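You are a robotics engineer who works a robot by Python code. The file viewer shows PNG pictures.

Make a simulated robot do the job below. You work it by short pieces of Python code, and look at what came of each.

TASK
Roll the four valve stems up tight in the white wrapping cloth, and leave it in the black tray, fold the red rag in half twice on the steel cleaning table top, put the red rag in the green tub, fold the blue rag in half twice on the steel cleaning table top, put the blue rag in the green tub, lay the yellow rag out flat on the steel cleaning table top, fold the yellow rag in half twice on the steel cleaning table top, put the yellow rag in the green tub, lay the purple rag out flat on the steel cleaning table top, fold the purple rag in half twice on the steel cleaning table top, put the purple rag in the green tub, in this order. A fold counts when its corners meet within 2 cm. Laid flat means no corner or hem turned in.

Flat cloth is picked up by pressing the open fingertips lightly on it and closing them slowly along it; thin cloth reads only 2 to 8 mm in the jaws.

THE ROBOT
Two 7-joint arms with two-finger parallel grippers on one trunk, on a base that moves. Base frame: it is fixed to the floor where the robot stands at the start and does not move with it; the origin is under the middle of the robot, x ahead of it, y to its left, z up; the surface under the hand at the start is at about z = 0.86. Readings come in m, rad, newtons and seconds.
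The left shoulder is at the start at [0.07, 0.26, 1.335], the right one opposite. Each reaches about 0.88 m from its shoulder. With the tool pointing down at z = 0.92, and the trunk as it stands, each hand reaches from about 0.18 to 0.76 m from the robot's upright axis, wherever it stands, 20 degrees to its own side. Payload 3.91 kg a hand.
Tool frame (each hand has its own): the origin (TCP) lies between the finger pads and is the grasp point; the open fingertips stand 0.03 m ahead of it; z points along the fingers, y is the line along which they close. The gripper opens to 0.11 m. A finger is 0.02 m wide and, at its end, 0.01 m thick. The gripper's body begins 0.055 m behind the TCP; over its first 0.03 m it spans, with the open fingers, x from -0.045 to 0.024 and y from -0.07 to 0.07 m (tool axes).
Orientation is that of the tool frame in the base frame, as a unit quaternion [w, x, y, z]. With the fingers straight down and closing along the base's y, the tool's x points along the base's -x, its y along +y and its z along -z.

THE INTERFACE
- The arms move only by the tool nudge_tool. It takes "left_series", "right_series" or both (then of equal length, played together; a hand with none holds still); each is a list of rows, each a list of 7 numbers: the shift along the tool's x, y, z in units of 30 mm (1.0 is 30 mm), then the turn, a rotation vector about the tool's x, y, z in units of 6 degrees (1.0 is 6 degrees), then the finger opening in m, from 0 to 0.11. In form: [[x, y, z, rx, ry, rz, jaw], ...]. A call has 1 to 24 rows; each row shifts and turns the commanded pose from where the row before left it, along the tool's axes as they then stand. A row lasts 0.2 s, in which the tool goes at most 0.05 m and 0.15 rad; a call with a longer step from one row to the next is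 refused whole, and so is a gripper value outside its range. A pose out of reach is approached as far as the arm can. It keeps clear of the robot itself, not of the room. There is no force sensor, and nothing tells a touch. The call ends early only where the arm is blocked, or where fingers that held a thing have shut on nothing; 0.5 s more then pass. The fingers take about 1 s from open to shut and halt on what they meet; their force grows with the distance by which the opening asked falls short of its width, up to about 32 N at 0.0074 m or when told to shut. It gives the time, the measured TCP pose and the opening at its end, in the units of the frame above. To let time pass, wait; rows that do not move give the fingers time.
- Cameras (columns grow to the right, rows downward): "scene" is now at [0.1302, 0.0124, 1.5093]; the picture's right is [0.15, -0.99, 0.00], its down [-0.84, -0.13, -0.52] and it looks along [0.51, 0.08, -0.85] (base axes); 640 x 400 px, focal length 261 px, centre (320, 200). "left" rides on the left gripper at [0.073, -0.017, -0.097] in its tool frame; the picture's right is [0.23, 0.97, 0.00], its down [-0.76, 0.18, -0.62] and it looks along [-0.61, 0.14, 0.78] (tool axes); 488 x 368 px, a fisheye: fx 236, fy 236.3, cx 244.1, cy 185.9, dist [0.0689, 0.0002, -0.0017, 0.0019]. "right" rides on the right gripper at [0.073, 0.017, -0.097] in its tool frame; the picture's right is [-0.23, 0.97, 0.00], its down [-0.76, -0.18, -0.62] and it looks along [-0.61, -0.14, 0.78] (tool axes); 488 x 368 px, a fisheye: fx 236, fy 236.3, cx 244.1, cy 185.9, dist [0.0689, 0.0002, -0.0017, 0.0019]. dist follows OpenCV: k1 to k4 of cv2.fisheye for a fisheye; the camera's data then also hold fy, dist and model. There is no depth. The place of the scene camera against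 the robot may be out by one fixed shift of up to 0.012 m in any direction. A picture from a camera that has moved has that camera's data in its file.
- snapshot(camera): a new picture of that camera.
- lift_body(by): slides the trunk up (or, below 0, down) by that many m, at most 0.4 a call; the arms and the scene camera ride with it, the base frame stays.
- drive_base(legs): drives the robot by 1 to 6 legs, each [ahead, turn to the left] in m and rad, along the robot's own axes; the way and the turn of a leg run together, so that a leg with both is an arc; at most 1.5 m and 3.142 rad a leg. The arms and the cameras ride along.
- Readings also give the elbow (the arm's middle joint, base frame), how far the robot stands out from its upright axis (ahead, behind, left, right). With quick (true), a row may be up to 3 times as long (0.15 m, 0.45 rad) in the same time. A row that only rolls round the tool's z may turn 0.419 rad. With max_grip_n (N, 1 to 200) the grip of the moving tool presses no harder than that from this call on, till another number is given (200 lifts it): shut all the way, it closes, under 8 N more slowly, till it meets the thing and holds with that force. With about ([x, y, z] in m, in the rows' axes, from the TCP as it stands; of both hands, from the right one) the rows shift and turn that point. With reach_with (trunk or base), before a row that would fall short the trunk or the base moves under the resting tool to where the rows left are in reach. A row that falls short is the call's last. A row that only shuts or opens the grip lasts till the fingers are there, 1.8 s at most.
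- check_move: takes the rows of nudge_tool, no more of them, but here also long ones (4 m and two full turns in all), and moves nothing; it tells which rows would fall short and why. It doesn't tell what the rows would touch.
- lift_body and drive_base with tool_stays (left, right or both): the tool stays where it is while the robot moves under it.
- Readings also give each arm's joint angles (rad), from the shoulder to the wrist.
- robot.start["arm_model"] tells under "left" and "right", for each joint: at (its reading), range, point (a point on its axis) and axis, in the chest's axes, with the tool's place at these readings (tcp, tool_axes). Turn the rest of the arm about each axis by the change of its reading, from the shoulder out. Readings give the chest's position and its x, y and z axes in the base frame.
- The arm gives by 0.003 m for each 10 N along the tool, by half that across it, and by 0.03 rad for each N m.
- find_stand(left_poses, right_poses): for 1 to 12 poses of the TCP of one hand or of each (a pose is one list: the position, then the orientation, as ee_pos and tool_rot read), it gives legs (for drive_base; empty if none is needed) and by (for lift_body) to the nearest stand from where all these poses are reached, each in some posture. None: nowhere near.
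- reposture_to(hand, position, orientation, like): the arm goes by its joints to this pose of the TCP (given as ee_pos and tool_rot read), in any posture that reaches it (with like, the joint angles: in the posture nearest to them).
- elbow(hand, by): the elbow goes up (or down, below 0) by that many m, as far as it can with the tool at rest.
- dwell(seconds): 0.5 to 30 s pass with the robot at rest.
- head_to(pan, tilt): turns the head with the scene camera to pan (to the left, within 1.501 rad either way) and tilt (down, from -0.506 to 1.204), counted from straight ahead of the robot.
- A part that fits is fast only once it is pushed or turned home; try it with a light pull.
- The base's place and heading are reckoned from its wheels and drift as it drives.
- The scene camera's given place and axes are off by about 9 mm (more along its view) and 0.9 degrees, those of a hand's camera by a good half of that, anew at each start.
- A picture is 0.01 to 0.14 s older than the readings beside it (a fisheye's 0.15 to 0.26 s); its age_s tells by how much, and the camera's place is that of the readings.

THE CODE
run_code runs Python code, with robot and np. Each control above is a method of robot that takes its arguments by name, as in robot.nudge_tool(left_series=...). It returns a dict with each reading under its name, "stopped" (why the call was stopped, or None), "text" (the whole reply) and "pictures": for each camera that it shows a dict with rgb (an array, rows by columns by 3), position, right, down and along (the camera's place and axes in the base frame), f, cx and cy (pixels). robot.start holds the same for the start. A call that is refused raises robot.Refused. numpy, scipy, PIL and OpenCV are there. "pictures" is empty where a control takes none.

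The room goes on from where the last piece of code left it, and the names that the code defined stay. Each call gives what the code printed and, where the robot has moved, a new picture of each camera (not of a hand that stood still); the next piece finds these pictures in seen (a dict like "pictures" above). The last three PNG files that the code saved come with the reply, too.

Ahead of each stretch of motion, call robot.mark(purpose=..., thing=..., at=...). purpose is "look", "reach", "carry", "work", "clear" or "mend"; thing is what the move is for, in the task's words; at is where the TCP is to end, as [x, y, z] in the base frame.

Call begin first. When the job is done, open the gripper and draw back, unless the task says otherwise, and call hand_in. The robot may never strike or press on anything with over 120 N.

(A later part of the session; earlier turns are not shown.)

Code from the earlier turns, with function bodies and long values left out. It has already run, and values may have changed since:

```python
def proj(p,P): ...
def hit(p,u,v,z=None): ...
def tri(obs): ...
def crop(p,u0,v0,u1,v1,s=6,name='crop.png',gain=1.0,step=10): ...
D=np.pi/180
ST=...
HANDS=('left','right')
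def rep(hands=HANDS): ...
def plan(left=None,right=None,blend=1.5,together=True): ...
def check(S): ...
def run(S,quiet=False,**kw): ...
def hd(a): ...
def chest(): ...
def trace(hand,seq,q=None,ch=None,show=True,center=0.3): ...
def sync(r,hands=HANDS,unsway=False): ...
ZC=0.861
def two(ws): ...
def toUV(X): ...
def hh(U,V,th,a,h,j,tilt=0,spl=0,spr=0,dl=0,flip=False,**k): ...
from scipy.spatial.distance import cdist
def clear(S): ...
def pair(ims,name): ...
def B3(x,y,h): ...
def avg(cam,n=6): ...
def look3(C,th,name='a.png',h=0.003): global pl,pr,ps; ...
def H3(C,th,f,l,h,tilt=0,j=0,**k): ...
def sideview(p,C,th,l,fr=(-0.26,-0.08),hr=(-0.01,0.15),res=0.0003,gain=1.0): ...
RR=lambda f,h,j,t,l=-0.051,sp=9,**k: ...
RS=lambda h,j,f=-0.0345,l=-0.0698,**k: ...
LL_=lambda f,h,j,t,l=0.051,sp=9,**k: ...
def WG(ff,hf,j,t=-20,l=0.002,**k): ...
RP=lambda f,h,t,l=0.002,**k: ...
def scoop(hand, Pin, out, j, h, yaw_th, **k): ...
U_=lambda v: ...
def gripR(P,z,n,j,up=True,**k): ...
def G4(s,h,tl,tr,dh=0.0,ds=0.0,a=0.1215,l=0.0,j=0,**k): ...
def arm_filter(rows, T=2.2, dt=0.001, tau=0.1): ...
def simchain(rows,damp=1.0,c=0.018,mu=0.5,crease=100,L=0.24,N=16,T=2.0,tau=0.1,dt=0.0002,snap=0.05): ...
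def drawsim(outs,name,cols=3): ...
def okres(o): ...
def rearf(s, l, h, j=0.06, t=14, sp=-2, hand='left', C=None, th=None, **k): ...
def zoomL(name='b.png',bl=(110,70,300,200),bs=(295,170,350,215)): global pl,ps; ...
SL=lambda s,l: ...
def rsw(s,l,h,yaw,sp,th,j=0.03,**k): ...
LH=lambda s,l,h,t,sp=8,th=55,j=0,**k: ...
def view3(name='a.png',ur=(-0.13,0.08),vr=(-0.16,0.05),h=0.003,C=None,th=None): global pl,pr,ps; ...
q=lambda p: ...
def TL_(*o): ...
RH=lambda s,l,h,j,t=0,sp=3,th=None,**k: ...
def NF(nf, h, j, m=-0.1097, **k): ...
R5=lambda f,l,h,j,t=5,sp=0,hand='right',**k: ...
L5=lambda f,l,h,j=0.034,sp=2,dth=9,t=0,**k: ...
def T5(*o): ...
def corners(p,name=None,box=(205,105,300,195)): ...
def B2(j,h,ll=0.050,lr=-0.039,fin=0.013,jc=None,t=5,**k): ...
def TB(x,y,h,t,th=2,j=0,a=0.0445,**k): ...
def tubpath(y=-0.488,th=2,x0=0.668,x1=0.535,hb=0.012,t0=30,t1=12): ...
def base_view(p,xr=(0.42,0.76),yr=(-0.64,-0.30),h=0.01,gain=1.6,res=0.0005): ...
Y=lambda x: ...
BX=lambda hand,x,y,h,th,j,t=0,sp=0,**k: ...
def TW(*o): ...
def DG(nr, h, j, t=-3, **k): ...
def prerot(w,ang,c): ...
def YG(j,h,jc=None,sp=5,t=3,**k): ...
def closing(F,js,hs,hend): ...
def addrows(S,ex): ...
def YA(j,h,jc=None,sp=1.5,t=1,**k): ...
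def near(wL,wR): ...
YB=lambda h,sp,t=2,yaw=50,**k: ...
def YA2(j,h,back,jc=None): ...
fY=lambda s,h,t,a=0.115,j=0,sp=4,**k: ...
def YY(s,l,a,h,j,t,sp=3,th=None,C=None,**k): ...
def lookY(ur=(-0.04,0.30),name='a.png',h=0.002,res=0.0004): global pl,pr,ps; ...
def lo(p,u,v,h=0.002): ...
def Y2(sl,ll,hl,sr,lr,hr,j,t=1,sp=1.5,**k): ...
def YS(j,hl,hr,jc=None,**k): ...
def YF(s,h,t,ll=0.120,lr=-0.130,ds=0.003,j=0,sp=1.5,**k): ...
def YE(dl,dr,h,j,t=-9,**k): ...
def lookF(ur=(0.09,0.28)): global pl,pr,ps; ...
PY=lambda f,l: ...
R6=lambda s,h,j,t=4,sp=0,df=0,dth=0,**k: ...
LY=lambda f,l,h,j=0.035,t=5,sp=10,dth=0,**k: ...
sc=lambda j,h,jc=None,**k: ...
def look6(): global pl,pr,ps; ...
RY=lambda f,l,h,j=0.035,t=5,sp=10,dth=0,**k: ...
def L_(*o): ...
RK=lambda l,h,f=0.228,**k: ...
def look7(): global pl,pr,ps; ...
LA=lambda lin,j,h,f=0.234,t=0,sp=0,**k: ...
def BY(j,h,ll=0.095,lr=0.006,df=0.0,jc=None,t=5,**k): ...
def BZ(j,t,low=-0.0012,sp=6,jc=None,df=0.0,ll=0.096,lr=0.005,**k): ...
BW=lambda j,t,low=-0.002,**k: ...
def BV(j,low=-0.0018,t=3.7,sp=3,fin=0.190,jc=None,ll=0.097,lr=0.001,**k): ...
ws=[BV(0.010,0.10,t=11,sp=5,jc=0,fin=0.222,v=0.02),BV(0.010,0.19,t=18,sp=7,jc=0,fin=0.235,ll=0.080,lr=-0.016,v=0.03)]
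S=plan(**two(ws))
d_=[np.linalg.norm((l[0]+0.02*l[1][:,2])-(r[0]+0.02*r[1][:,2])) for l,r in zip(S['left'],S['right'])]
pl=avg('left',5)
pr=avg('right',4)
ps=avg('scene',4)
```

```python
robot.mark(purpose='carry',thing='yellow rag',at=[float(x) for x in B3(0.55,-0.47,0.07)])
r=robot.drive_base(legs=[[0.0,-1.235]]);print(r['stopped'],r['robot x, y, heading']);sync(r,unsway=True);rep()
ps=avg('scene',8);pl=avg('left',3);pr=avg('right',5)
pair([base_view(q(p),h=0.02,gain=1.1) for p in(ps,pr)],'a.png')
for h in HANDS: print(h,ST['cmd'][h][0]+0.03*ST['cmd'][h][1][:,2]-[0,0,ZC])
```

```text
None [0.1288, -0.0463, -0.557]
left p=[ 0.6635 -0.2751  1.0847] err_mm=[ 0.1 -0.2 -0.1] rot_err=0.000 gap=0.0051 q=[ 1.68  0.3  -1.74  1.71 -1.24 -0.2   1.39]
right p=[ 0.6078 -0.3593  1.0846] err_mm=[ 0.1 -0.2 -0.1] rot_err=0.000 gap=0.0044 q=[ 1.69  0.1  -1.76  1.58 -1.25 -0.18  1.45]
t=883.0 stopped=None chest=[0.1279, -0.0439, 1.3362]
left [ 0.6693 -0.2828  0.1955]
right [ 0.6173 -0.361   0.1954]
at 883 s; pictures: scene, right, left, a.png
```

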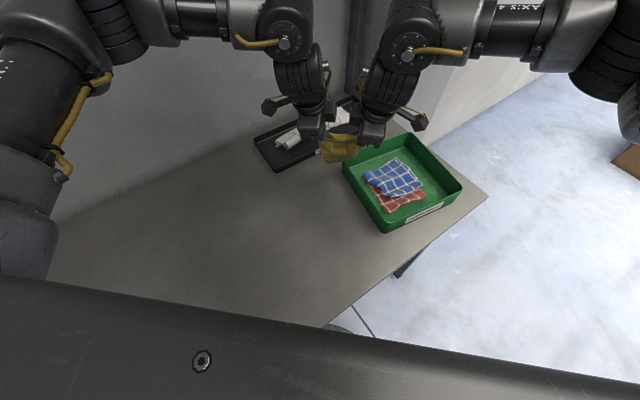

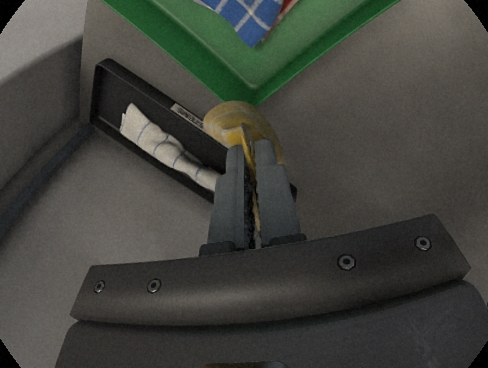

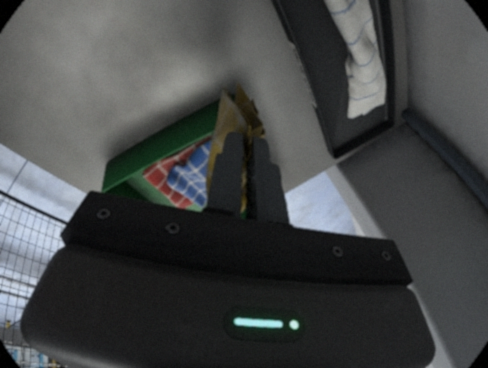

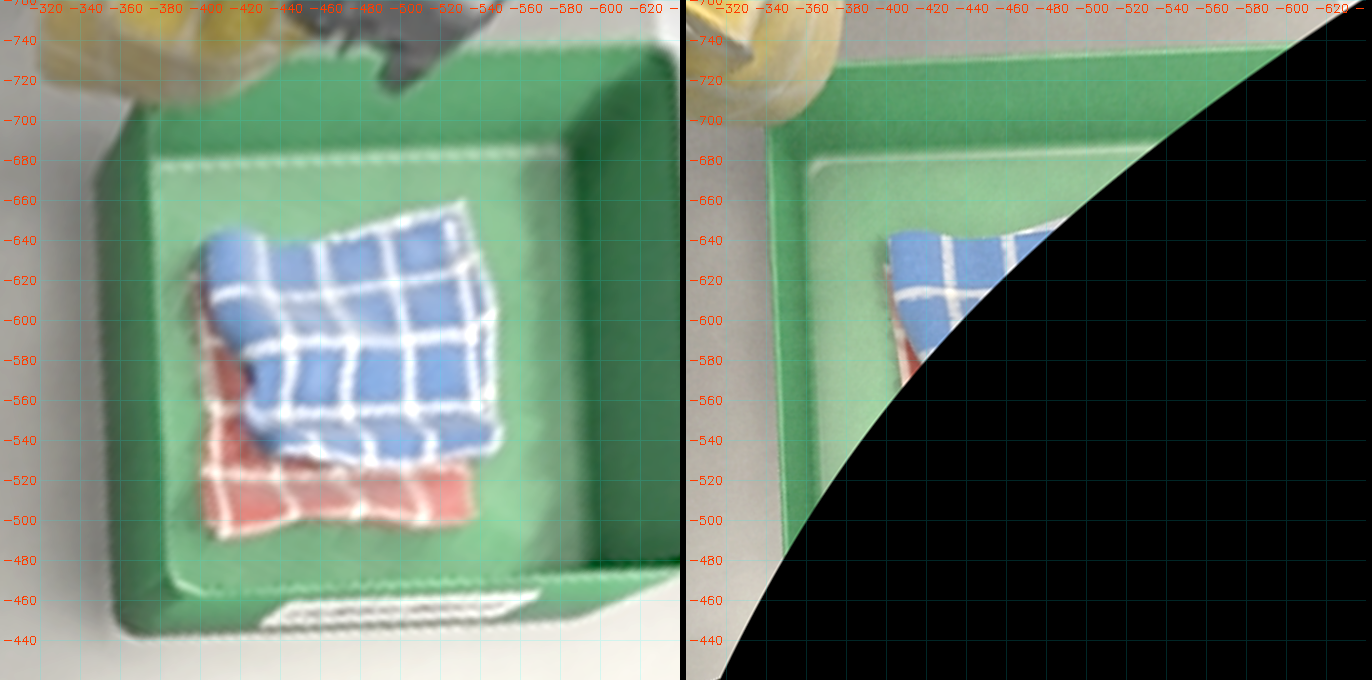

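```python
pair([crop(q(pl),190,70,290,200,s=6,name=None),crop(q(pr),190,85,300,215,s=6,name=None),crop(q(ps),310,120,370,175,s=10,name=None)],'a.png')
print(pl['rd']['left_finger_gap'],pr['rd']['right_finger_gap'],pr['rd']['time'])
```

```text
Traceback (most recent call last):
  File "code438", line 2, in <module>
    print(pl['rd']['left_finger_gap'],pr['rd']['right_finger_gap'],pr['rd']['time'])
          ~~~~~~~~^^^^^^^^^^^^^^^^^^^
KeyError: 'left_finger_gap'
at 883 s; pictures: a.png
```

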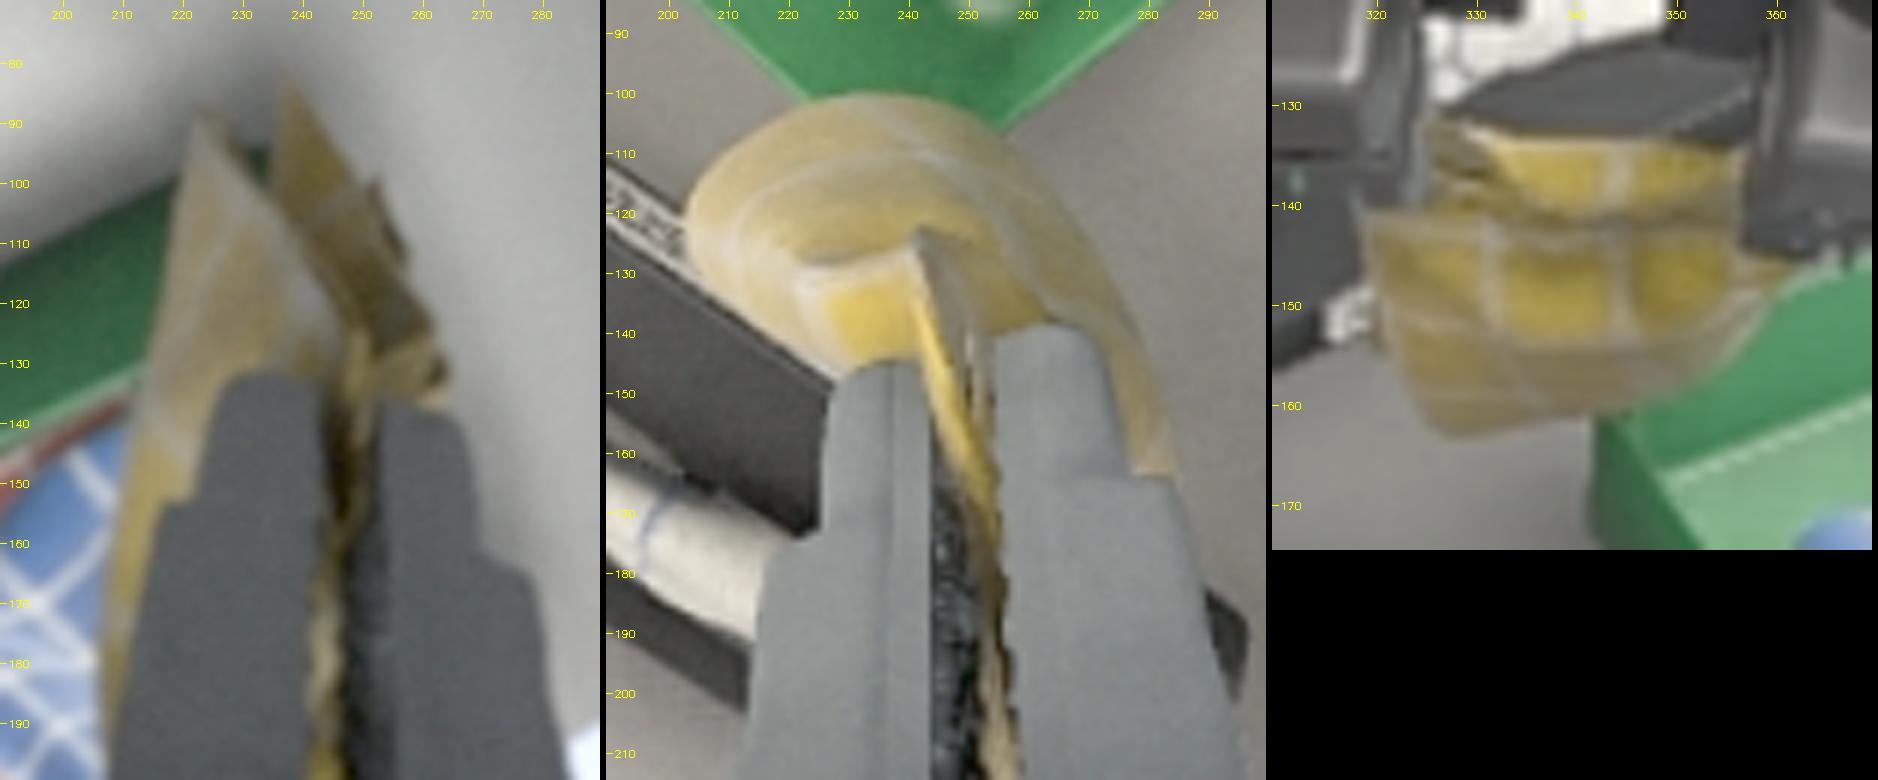

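```python
tipL=ST['cmd']['left'][0]+0.03*ST['cmd']['left'][1][:,2];hdg=chest()[1];print(hdg)
X,e=tri([(pl,222,88),(ps,325,162)]);d=X-tipL;print(np.round([d@hd(hdg),d@hd(hdg+90),d[2]],4),e)
def TY(x,y,h,t,th=0,j=0,a=0.0485,sp=7,**k):
    U_,V_=toUV(B3(x,y,0))[:2];return hh(U_,V_,th,a,h,j,tilt=t,spl=sp,spr=sp,**k)
yc=-0.497
ws=[TY(0.630,-0.42,0.20,21,th=-16,v=0.03,rv=0.12),TY(0.632,yc,0.185,24,th=-1,v=0.028,rv=0.12),TY(0.636,yc,0.128,25,th=0,v=0.02)]
lay=[TY(0.620,yc,0.108,24,v=0.014),TY(0.598,yc,0.092,22,v=0.014),TY(0.568,yc,0.055,17,v=0.016),TY(0.556,yc,0.036,13,v=0.012)]
S=plan(**two(ws+lay));print(len(S['left']),clear(S).min(),check(S)[:200]);print(trace('left',S['left'],show=False)[[10,14,-1]].round(2))
d_=[np.linalg.norm((l[0]+0.02*l[1][:,2])-(r[0]+0.02*r[1][:,2])) for l,r in zip(S['left'],S['right'])];print(np.round(d_,4))
```

```text
-32.0466827091554
[ 0.0081 -0.007  -0.1038] [np.float64(0.0003), np.float64(0.0003)]
20 0.024 every row is in reach
[[ 1.44 -0.37 -1.65  0.67 -1.33 -0.48  1.54  0.13  0.  ]
 [ 1.2  -0.37 -1.18  0.65 -1.34 -0.97  1.31  0.12  0.  ]
 [ 0.78 -0.37 -0.63  0.89 -0.75 -1.52  0.43  0.13  0.  ]]
[0.0961 0.0962 0.097  0.0984 0.0989 0.0985 0.0988 0.0994 0.0994 0.0994 0.0994 0.0994 0.0994 0.0994 0.0994 0.0994 0.0994 0.0994 0.0994 0.0994]
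at 883 s; pictures: scene
```

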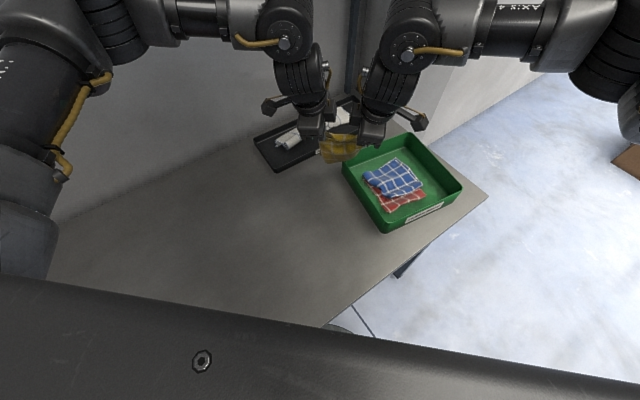

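```python
r=robot.drive_base(legs=[[0.0,-0.2]]);print(r['stopped'],r['robot x, y, heading']);sync(r,unsway=True);rep()
ws=[TY(0.628,-0.47,0.195,21,th=-20,v=0.03,rv=0.13),TY(0.643,yc,0.17,24,th=-2,v=0.028,rv=0.13),TY(0.645,yc,0.140,25,th=0,v=0.02)]
lay=[TY(0.625,yc,0.121,24,v=0.014),TY(0.600,yc,0.106,22,v=0.014),TY(0.563,yc,0.070,17,v=0.016),TY(0.540,yc,0.044,13,v=0.012)]
S=plan(**two(ws+lay));print(len(S['left']),clear(S).min(),check(S)[:200]);print(trace('left',S['left'],show=False)[[8,12,-1]].round(2),trace('right',S['right'],show=False)[[8,12,-1]].round(2))
assert 'every' in check(S)
run(plan(**two(ws)))
pl=avg('left',3);pr=avg('right',3);ps=avg('scene',3)
pair([crop(q(pl),150,30,340,200,s=3.5,name=None,step=20),crop(q(pr),150,30,340,200,s=3.5,name=None,step=20),crop(q(ps),280,110,400,220,s=5,name=None,step=20)],'b.png')
```

```text
None [0.1283, -0.0427, -0.756]
left p=[ 0.6091 -0.3743  1.0847] err_mm=[ 0.8  0.5 -0.2] rot_err=0.001 gap=0.0048 q=[ 1.68  0.3  -1.74  1.71 -1.25 -0.2   1.39]
right p=[ 0.5382 -0.4458  1.0845] err_mm=[ 0.8  0.5 -0.1] rot_err=0.001 gap=0.0044 q=[ 1.69  0.1  -1.76  1.58 -1.25 -0.18  1.45]
t=885.0 stopped=None chest=[0.1288, -0.043, 1.3362]
19 0.023 every row is in reach
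[[ 1.62 -0.1  -1.98  1.16 -1.29 -0.23  2.02  0.03  0.  ]
 [ 1.55 -0.13 -1.95  1.17 -1.28 -0.26  2.07  0.02  0.  ]
 [ 1.4  -0.14 -1.85  1.11 -1.26 -0.3   2.01  0.01  0.  ]] [[ 1.51  0.05 -1.81  0.79 -0.92  0.23  0.06  0.03  0.  ]
 [ 1.46  0.15 -1.76  0.96 -0.97  0.12  0.07  0.03  0.  ]
 [ 1.4   0.16 -1.82  0.97 -1.01  0.12  0.08  0.01  0.  ]]
left p=[ 0.6323 -0.4459  1.0288] err_mm=[-0.1 -1.1  0.8] rot_err=0.005 gap=0.0048 q=[ 1.65 -0.09 -2.02  1.17 -1.26 -0.2   2.02]
right p=[ 0.6328 -0.5484  1.0287] err_mm=[0.4 0.8 0.7] rot_err=0.005 gap=0.0044 q=[ 1.57  0.02 -1.98  0.81 -0.8   0.34  0.2 ]
t=887.7 stopped=None chest=[0.1277, -0.0437, 1.3353]
at 888 s; pictures: scene, right, left, b.png
```

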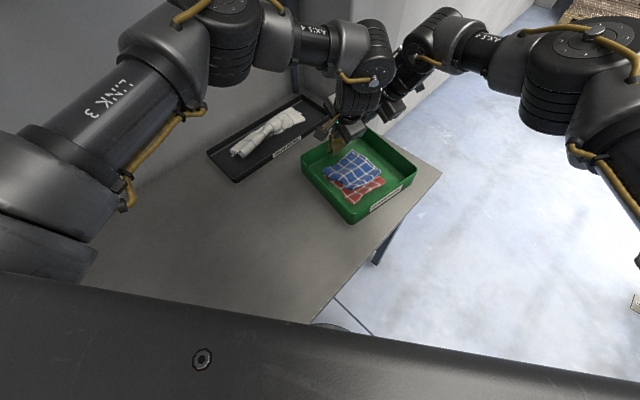

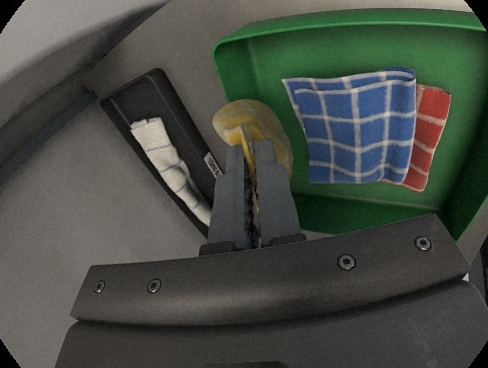

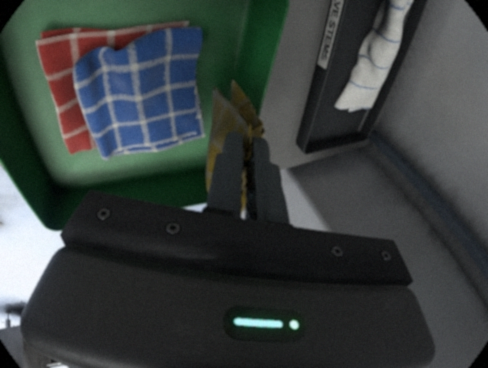

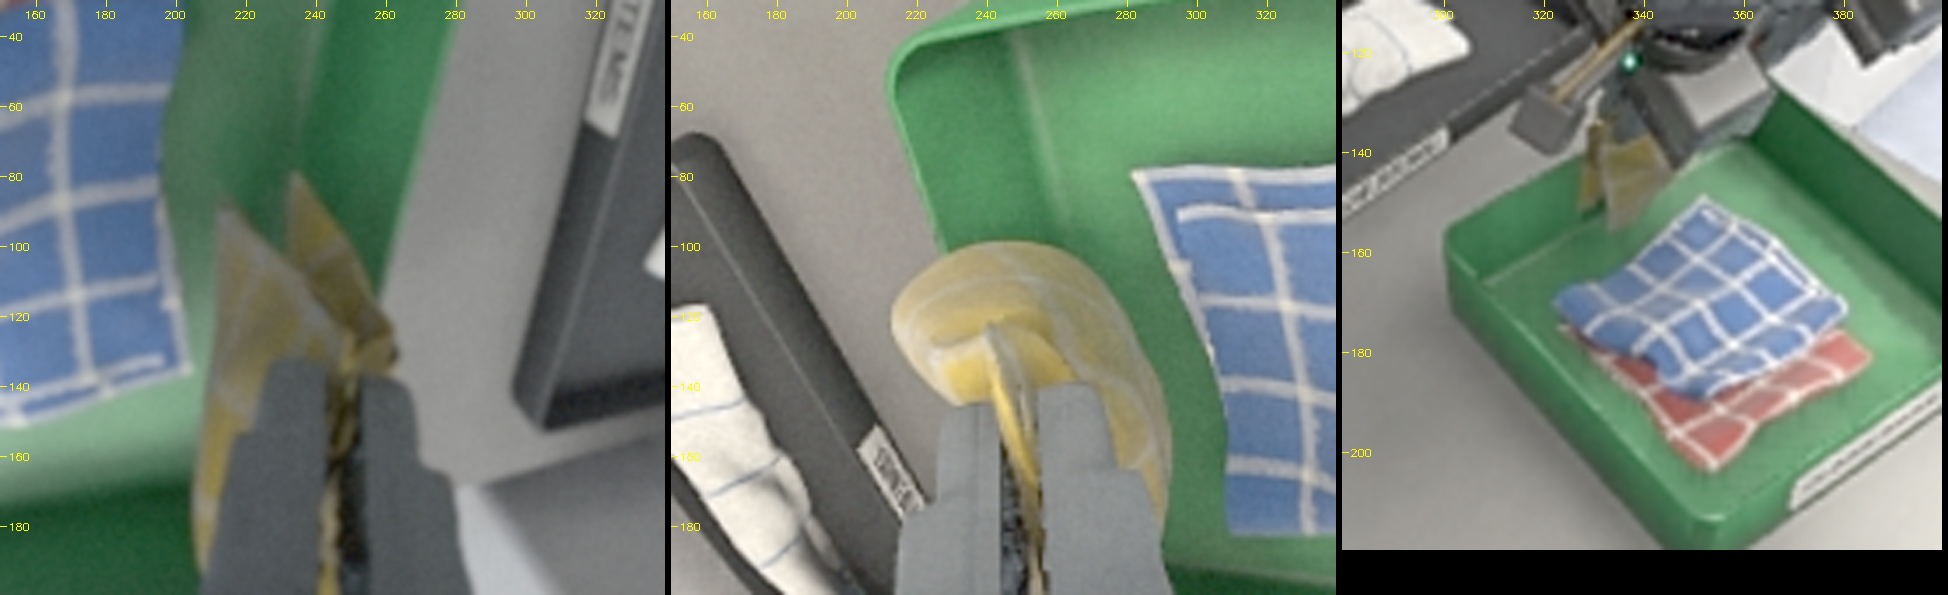

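```python
lay=[TY(0.620,yc,0.135,25,v=0.014),TY(0.606,yc,0.120,24,v=0.012),TY(0.586,yc,0.103,22,v=0.014),TY(0.553,yc,0.068,17,v=0.016),TY(0.535,yc,0.045,13,v=0.012)]
S=plan(**two(lay));print(len(S['left']),clear(S).min(),check(S)[:200])
assert 'every' in check(S)
run(S)
pl=avg('left',4);pr=avg('right',4);ps=avg('scene',4)
pair([crop(q(pl),190,40,420,220,s=3.6,name=None,step=20),crop(q(pr),80,50,310,230,s=3.6,name=None,step=20)],'b.png')
pair([base_view(q(p),xr=(0.46,0.70),yr=(-0.61,-0.37),h=0.025,gain=1.1,res=0.00045) for p in(pl,ps,pr)],'a.png')
```

```text
12 0.028 every row is in reach
left p=[ 0.5287 -0.4468  0.9352] err_mm=[ 0.4 -2.   0.2] rot_err=0.004 gap=0.0048 q=[ 1.46 -0.17 -1.97  1.15 -1.18 -0.21  2.09]
right p=[ 0.5286 -0.5493  0.9348] err_mm=[ 0.3 -0.1 -0.2] rot_err=0.008 gap=0.0044 q=[ 1.49  0.16 -2.04  1.07 -0.84  0.23  0.24]
t=890.9 stopped=None chest=[0.1278, -0.0438, 1.3361]
at 891 s; pictures: scene, right, left, b.png, a.png
```

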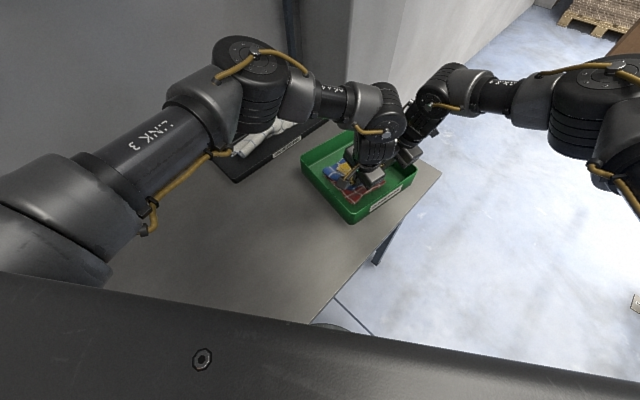

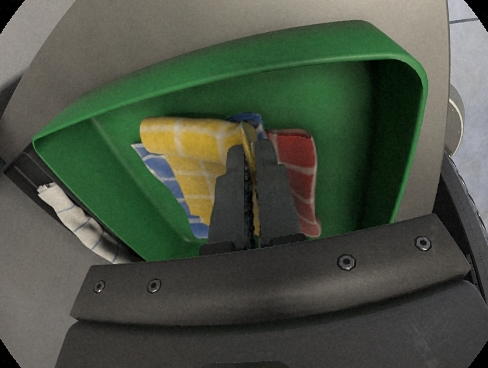

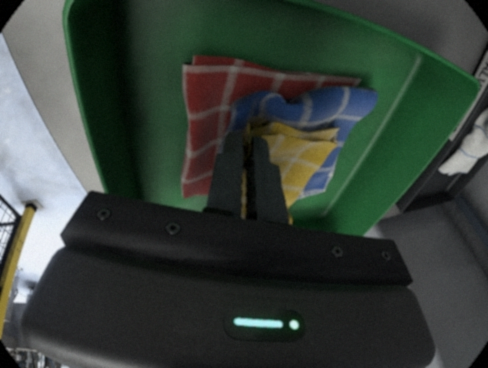

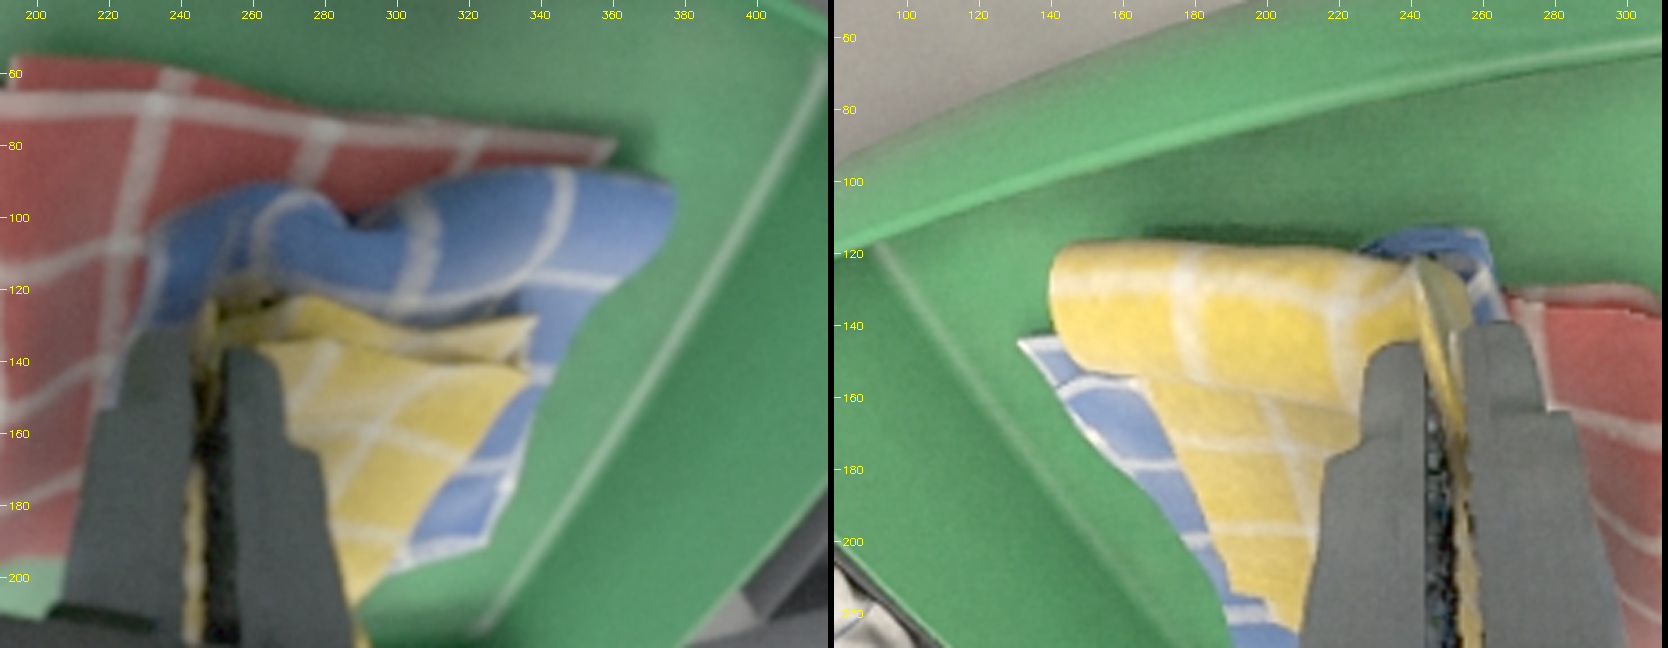

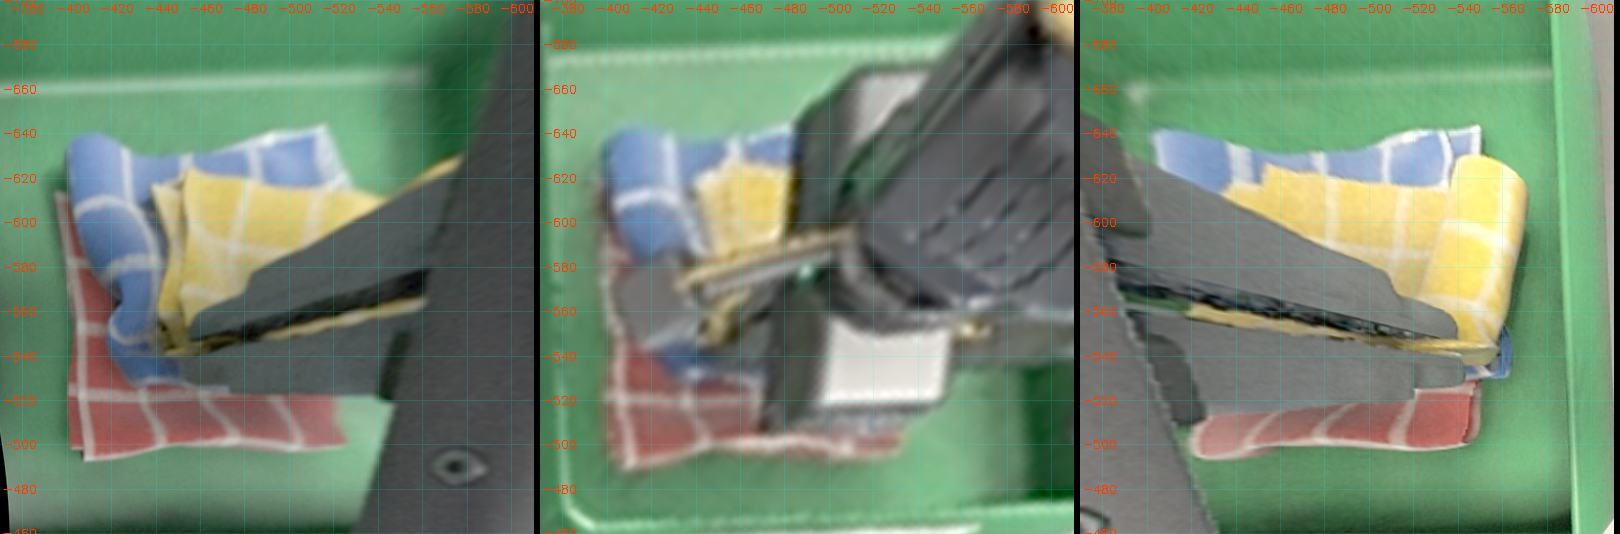

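```python
ws=[TY(0.529,yc,0.044,12,j=0.016,n=1.5),TY(0.517,yc,0.045,10,j=0.036,n=2),TY(0.512,yc,0.050,9,j=0.040,n=1),TY(0.522,yc,0.085,10,j=0.040,v=0.02)]
S=plan(**two(ws));print(clear(S).min(),check(S)[:100])
for w in ws: print([np.round(w[1]['p']+w[1]['R']@[0.01,s*(w[1]['j']/2+0.012),0.03]-[0,0,ZC],3) for s in(-1,1)])
robot.mark(purpose='clear',thing='yellow rag',at=[float(x) for x in S['right'][-1][0]])
assert 'every' in check(S)
run(S)
pl=avg('left',6);pr=avg('right',5);ps=avg('scene',4)
pair([crop(q(pl),190,60,400,220,s=4.2,name=None,step=20),crop(q(pr),110,70,310,230,s=4.2,name=None,step=20)],'b.png')
pair([base_view(q(p),xr=(0.46,0.70),yr=(-0.61,-0.37),h=0.025,gain=1.1,res=0.00045) for p in(pl,ps,pr)],'a.png')
```

```text
0.028 every row is in reach
[array([ 0.549, -0.555,  0.047]), array([ 0.51 , -0.555,  0.039])]
[array([ 0.547, -0.555,  0.049]), array([ 0.488, -0.555,  0.039])]
[array([ 0.544, -0.555,  0.054]), array([ 0.481, -0.555,  0.044])]
[array([ 0.554, -0.555,  0.089]), array([ 0.491, -0.555,  0.078])]
left p=[ 0.5162 -0.445   0.9751] err_mm=[-0.6 -0.2 -0.2] rot_err=0.005 gap=0.0388 q=[ 1.53 -0.14 -1.91  1.25 -1.24 -0.15  2.15]
right p=[ 0.5174 -0.5498  0.9757] err_mm=[ 0.6 -0.6  0.4] rot_err=0.002 gap=0.0388 q=[ 1.57  0.18 -2.02  1.14 -0.96  0.26  0.28]
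t=893.0 stopped=None chest=[0.1274, -0.0444, 1.3346]
at 893 s; pictures: scene, right, left, b.png, a.png
```

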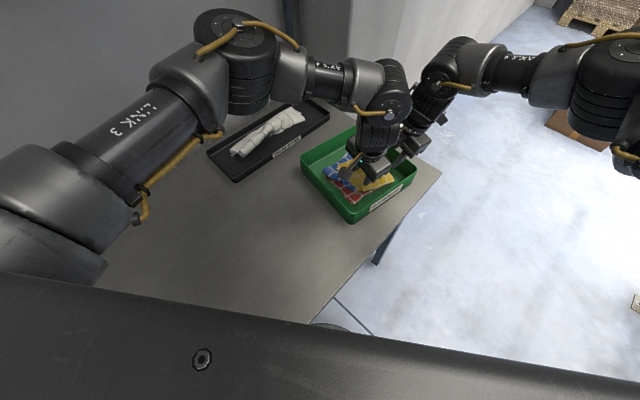

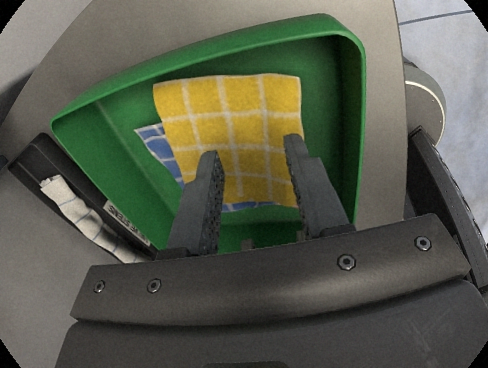

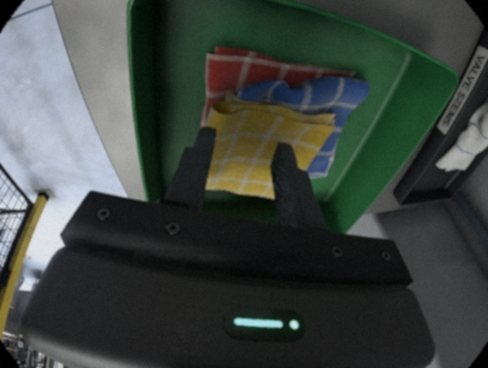

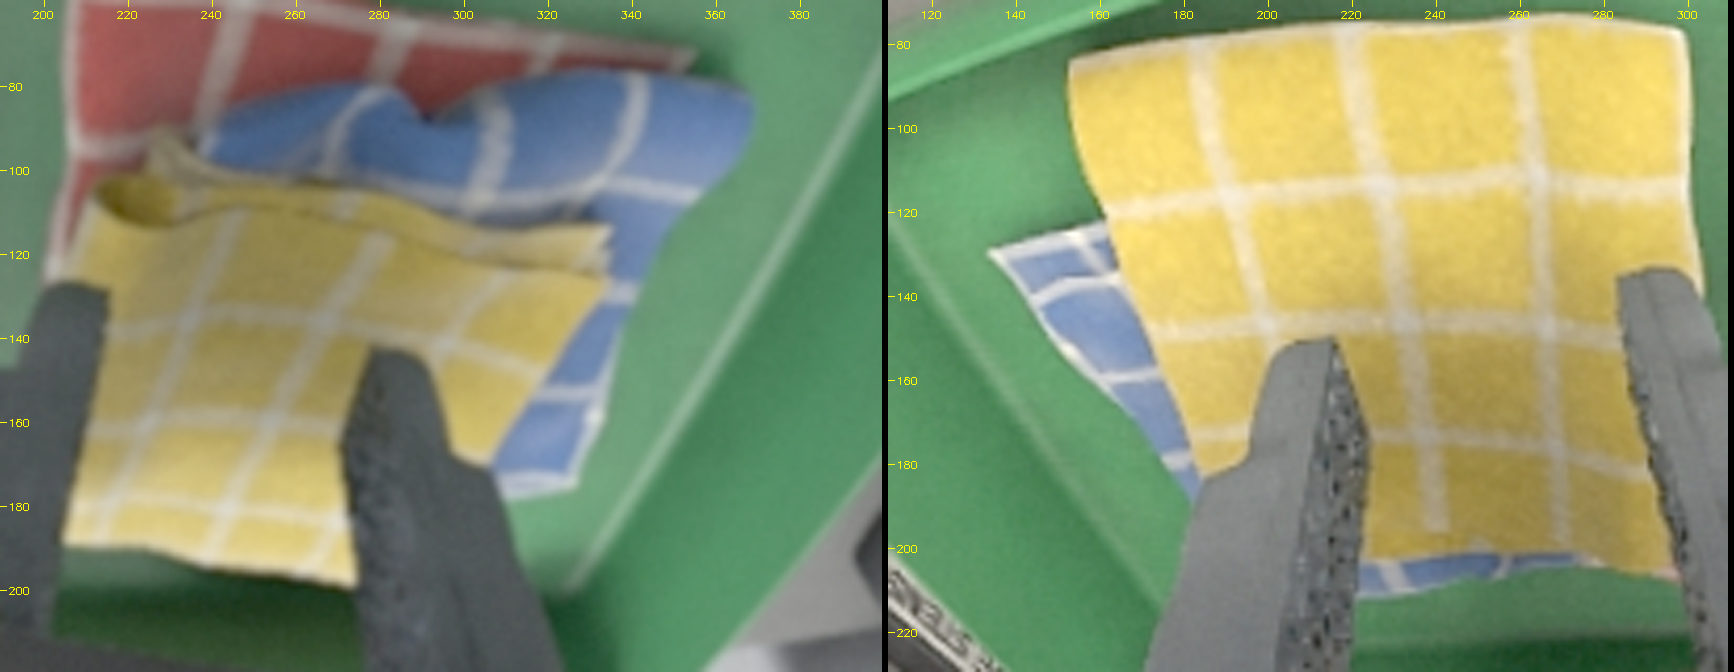

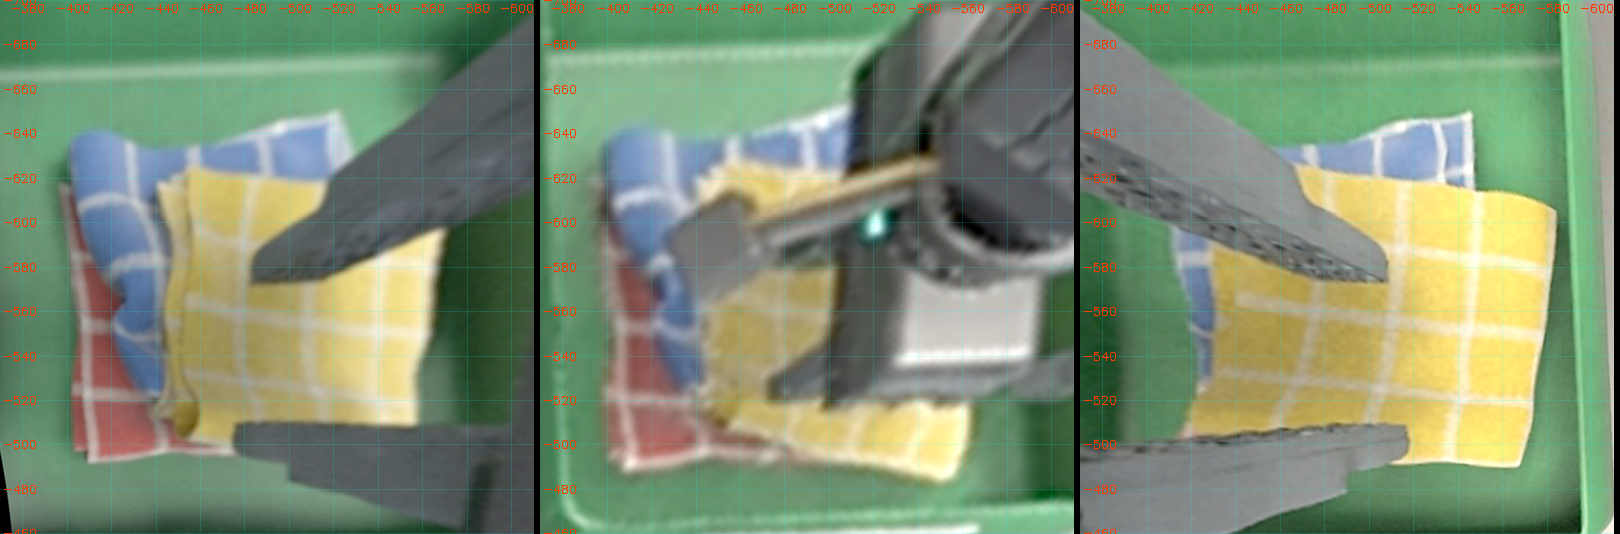

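```python
pl=avg('left',12);plD=pl
def enh(im,g=0.6,k=1.0): 
    im=im.astype(float);im=(im-np.percentile(im,0.5))/(np.percentile(im,99.8)-np.percentile(im,0.5));return (255*np.clip(im,0,1)**k).astype(np.uint8)
a_=crop(dict(pl,rgb=enh(pl['rgb'][:200,150:400]) ),125,85,195,140,s=13,name=None,step=5)
b_=crop(dict(pl,rgb=enh(pl['rgb'][:200,150:400]) ),55,80,125,135,s=13,name=None,step=5)
pair([b_,a_],'a.png')
```

```text
at 893 s; pictures: a.png
```

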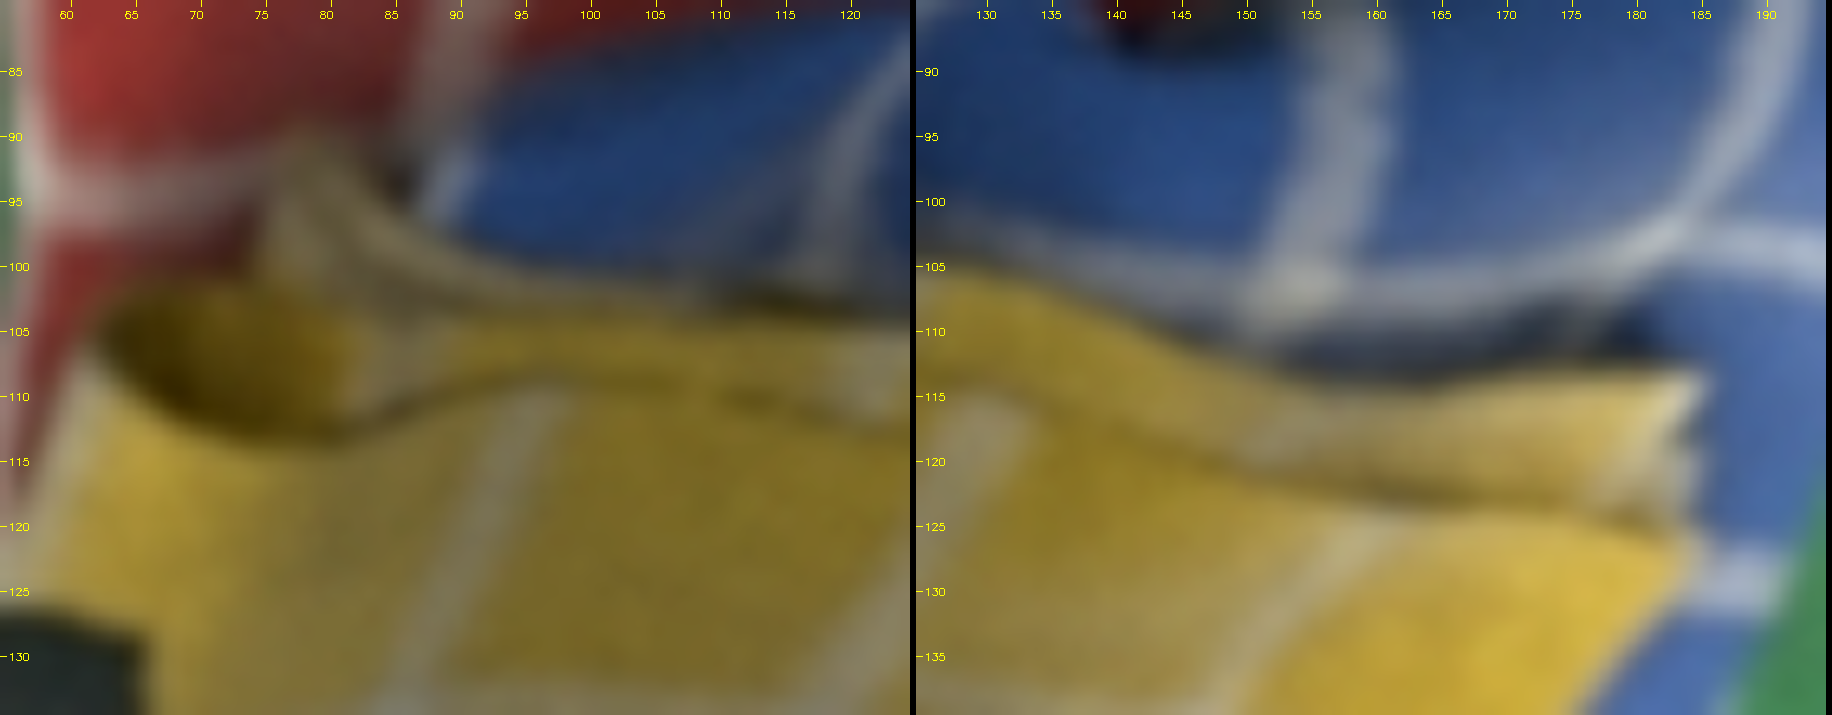

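```python
wl=[BX('left',0.56,-0.435,0.115,-14,0.036,t=10,sp=8,v=0.03),BX('left',0.635,-0.42,0.115,-42,0.036,t=6,sp=12,v=0.03)]
wr=[BX('right',0.52,-0.56,0.125,-14,0.036,t=10,sp=7,v=0.03),BX('right',0.47,-0.58,0.16,-42,0.036,t=10,sp=6,v=0.03)]
S=plan(left=wl,right=wr);print(clear(S).min(),check(S)[:100]);assert 'every' in check(S) and clear(S).min()>0.02
robot.mark(purpose='clear',thing='yellow rag',at=[float(x) for x in S['left'][-1][0]])
run(S)
pl=avg('left',12);pr=avg('right',4);ps=avg('scene',6);plE=pl
u_,v_=proj(pl,B3(0.615,-0.447,0.028)).astype(int);print(u_,v_)
crop(q(pl),u_-45,v_-30,u_+45,v_+40,s=11,name='b.png',step=5)
pair([base_view(q(p),xr=(0.46,0.70),yr=(-0.61,-0.37),h=0.025,gain=1.1,res=0.00045) for p in(pl,ps,pr)],'a.png')
```

```text
0.034 every row is in reach
left p=[ 0.6375 -0.4137  1.0049] err_mm=[ 0.6 -0.4 -0.3] rot_err=0.004 gap=0.0357 q=[ 1.62  0.18 -2.    1.26 -0.95  0.16  1.15]
right p=[ 0.464  -0.5789  1.0502] err_mm=[-0.1 -0.  -0.2] rot_err=0.006 gap=0.0357 q=[ 1.65  0.39 -1.82  1.48 -1.18 -0.02  1.08]
t=894.9 stopped=None chest=[0.128, -0.0441, 1.339]
235 113
at 895 s; pictures: scene, right, left, b.png, a.png
```

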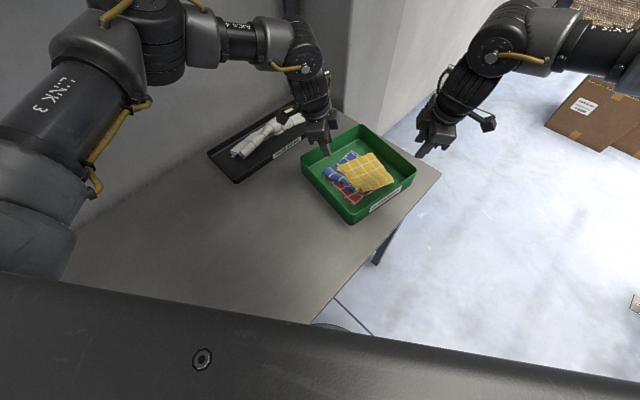

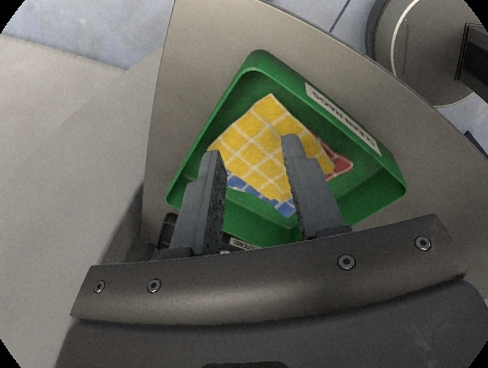

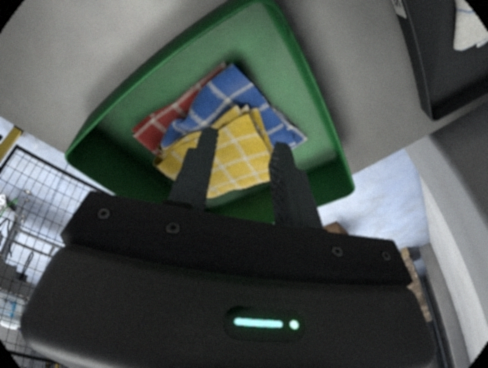

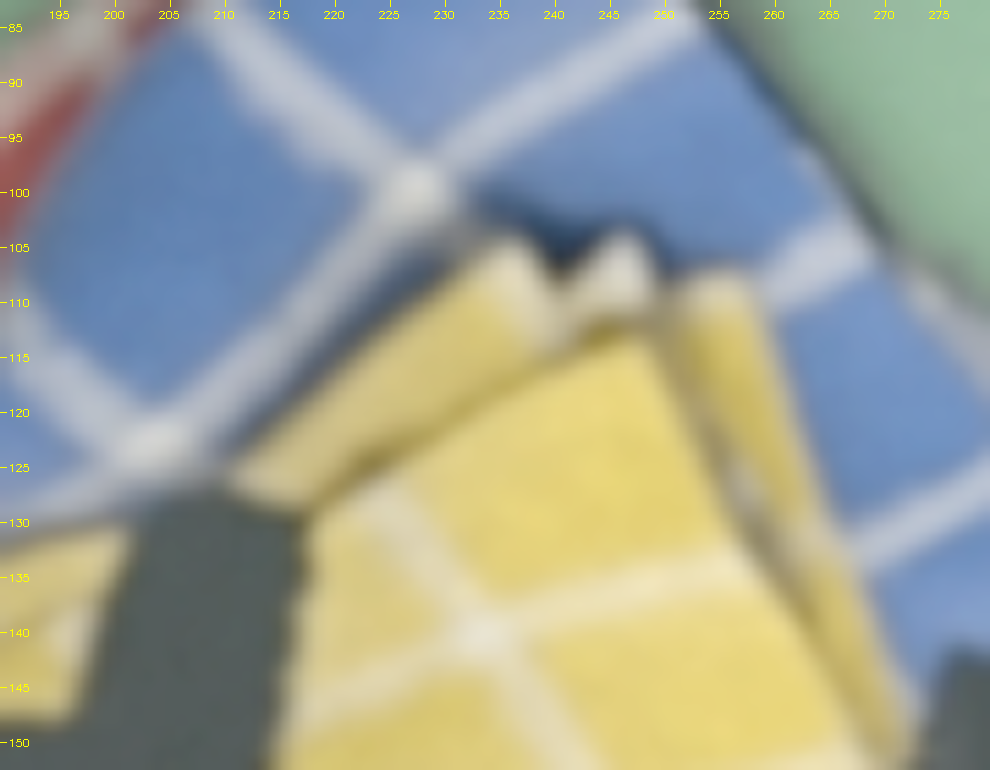

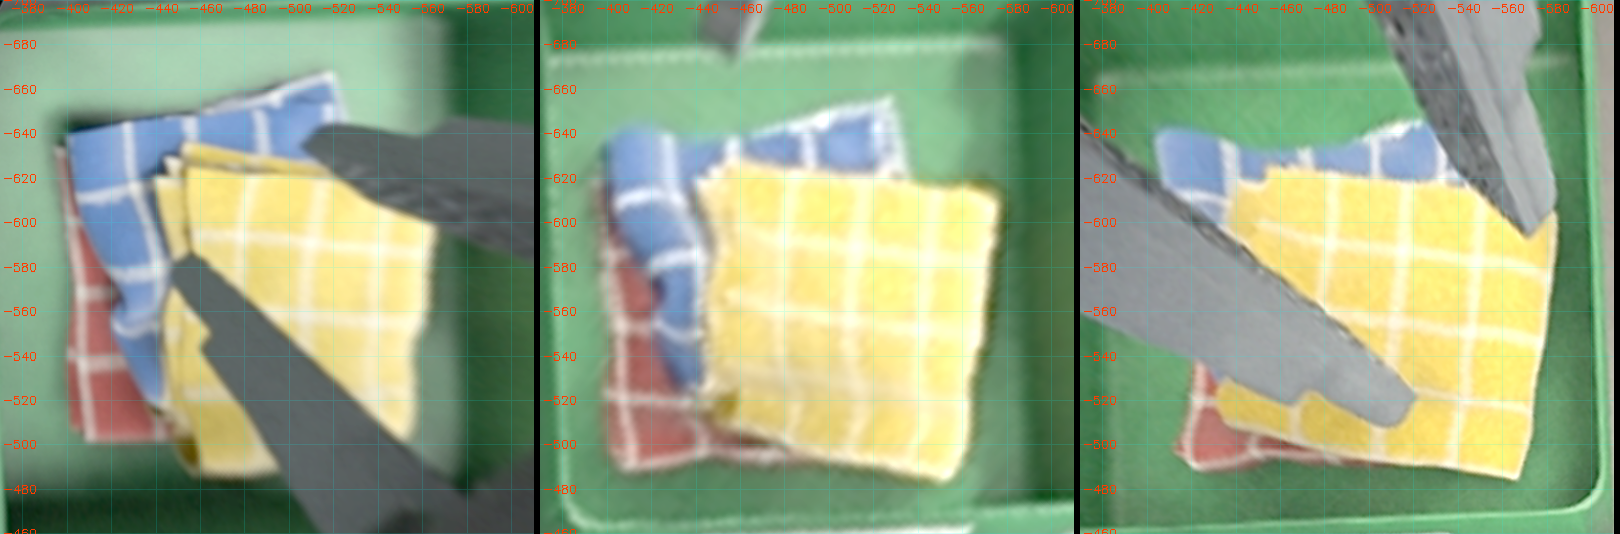

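```python
B_=TW((plD,335.8,113.5),(plE,236,103));C_=TW((plD,336,127),(plE,249,112.5));A_=TW((plD,335.3,119),(plE,246.5,103))
print(B_,C_,A_)
for dz in (0,-2):
    D_=(hit(plE,257.3,106.7,ZC+(A_[0][2]+dz)/1000)-[0,0,ZC])*1000;P4=np.array([A_[0],B_[0],C_[0],D_]);print(D_.round(1));print(cdist(P4,P4).round(1))
print(TW((plD,332,103),(plE,227.5,99.5)),TW((plD,338,130),(plE,266,105)))
```

```text
(array([ 620.2, -440.4,   22.4]), [0.001, 0.001]) (array([ 626.5, -454.6,   25. ]), [0.0001, 0.0001]) (array([ 627.5, -449.5,   16.1]), [0.001, 0.001])
[ 635.1 -458.1   16.1]
[[ 0.  13.3 10.3 11.4]
 [13.3  0.  15.8 24. ]
 [10.3 15.8  0.  12.9]
 [11.4 24.  12.9  0. ]]
[ 634.7 -459.3   14.1]
[[ 0.  13.3 10.3 12.3]
 [13.3  0.  15.8 25.2]
 [10.3 15.8  0.  14.4]
 [12.3 25.2 14.4  0. ]]
(array([ 613.9, -433.4,   18.4]), [0.0, 0.0]) (array([ 642.8, -465.3,   10. ]), [0.0006, 0.0006])
at 895 s; pictures: none, as the robot has not moved
```

```python
u_,v_=proj(plE,B3(0.655,-0.53,0.015)).astype(int);print(u_,v_)
a_=crop(q(plE),u_-30,v_-28,u_+22,v_+24,s=14,name=None,step=5)
u_,v_=proj(plE,B3(0.625,-0.405,0.015)).astype(int)
b_=crop(q(plE),u_-28,v_-24,u_+28,v_+28,s=14,name=None,step=5)
pair([a_,b_],'a.png')
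```

```text
298 142
at 895 s; pictures: a.png
```

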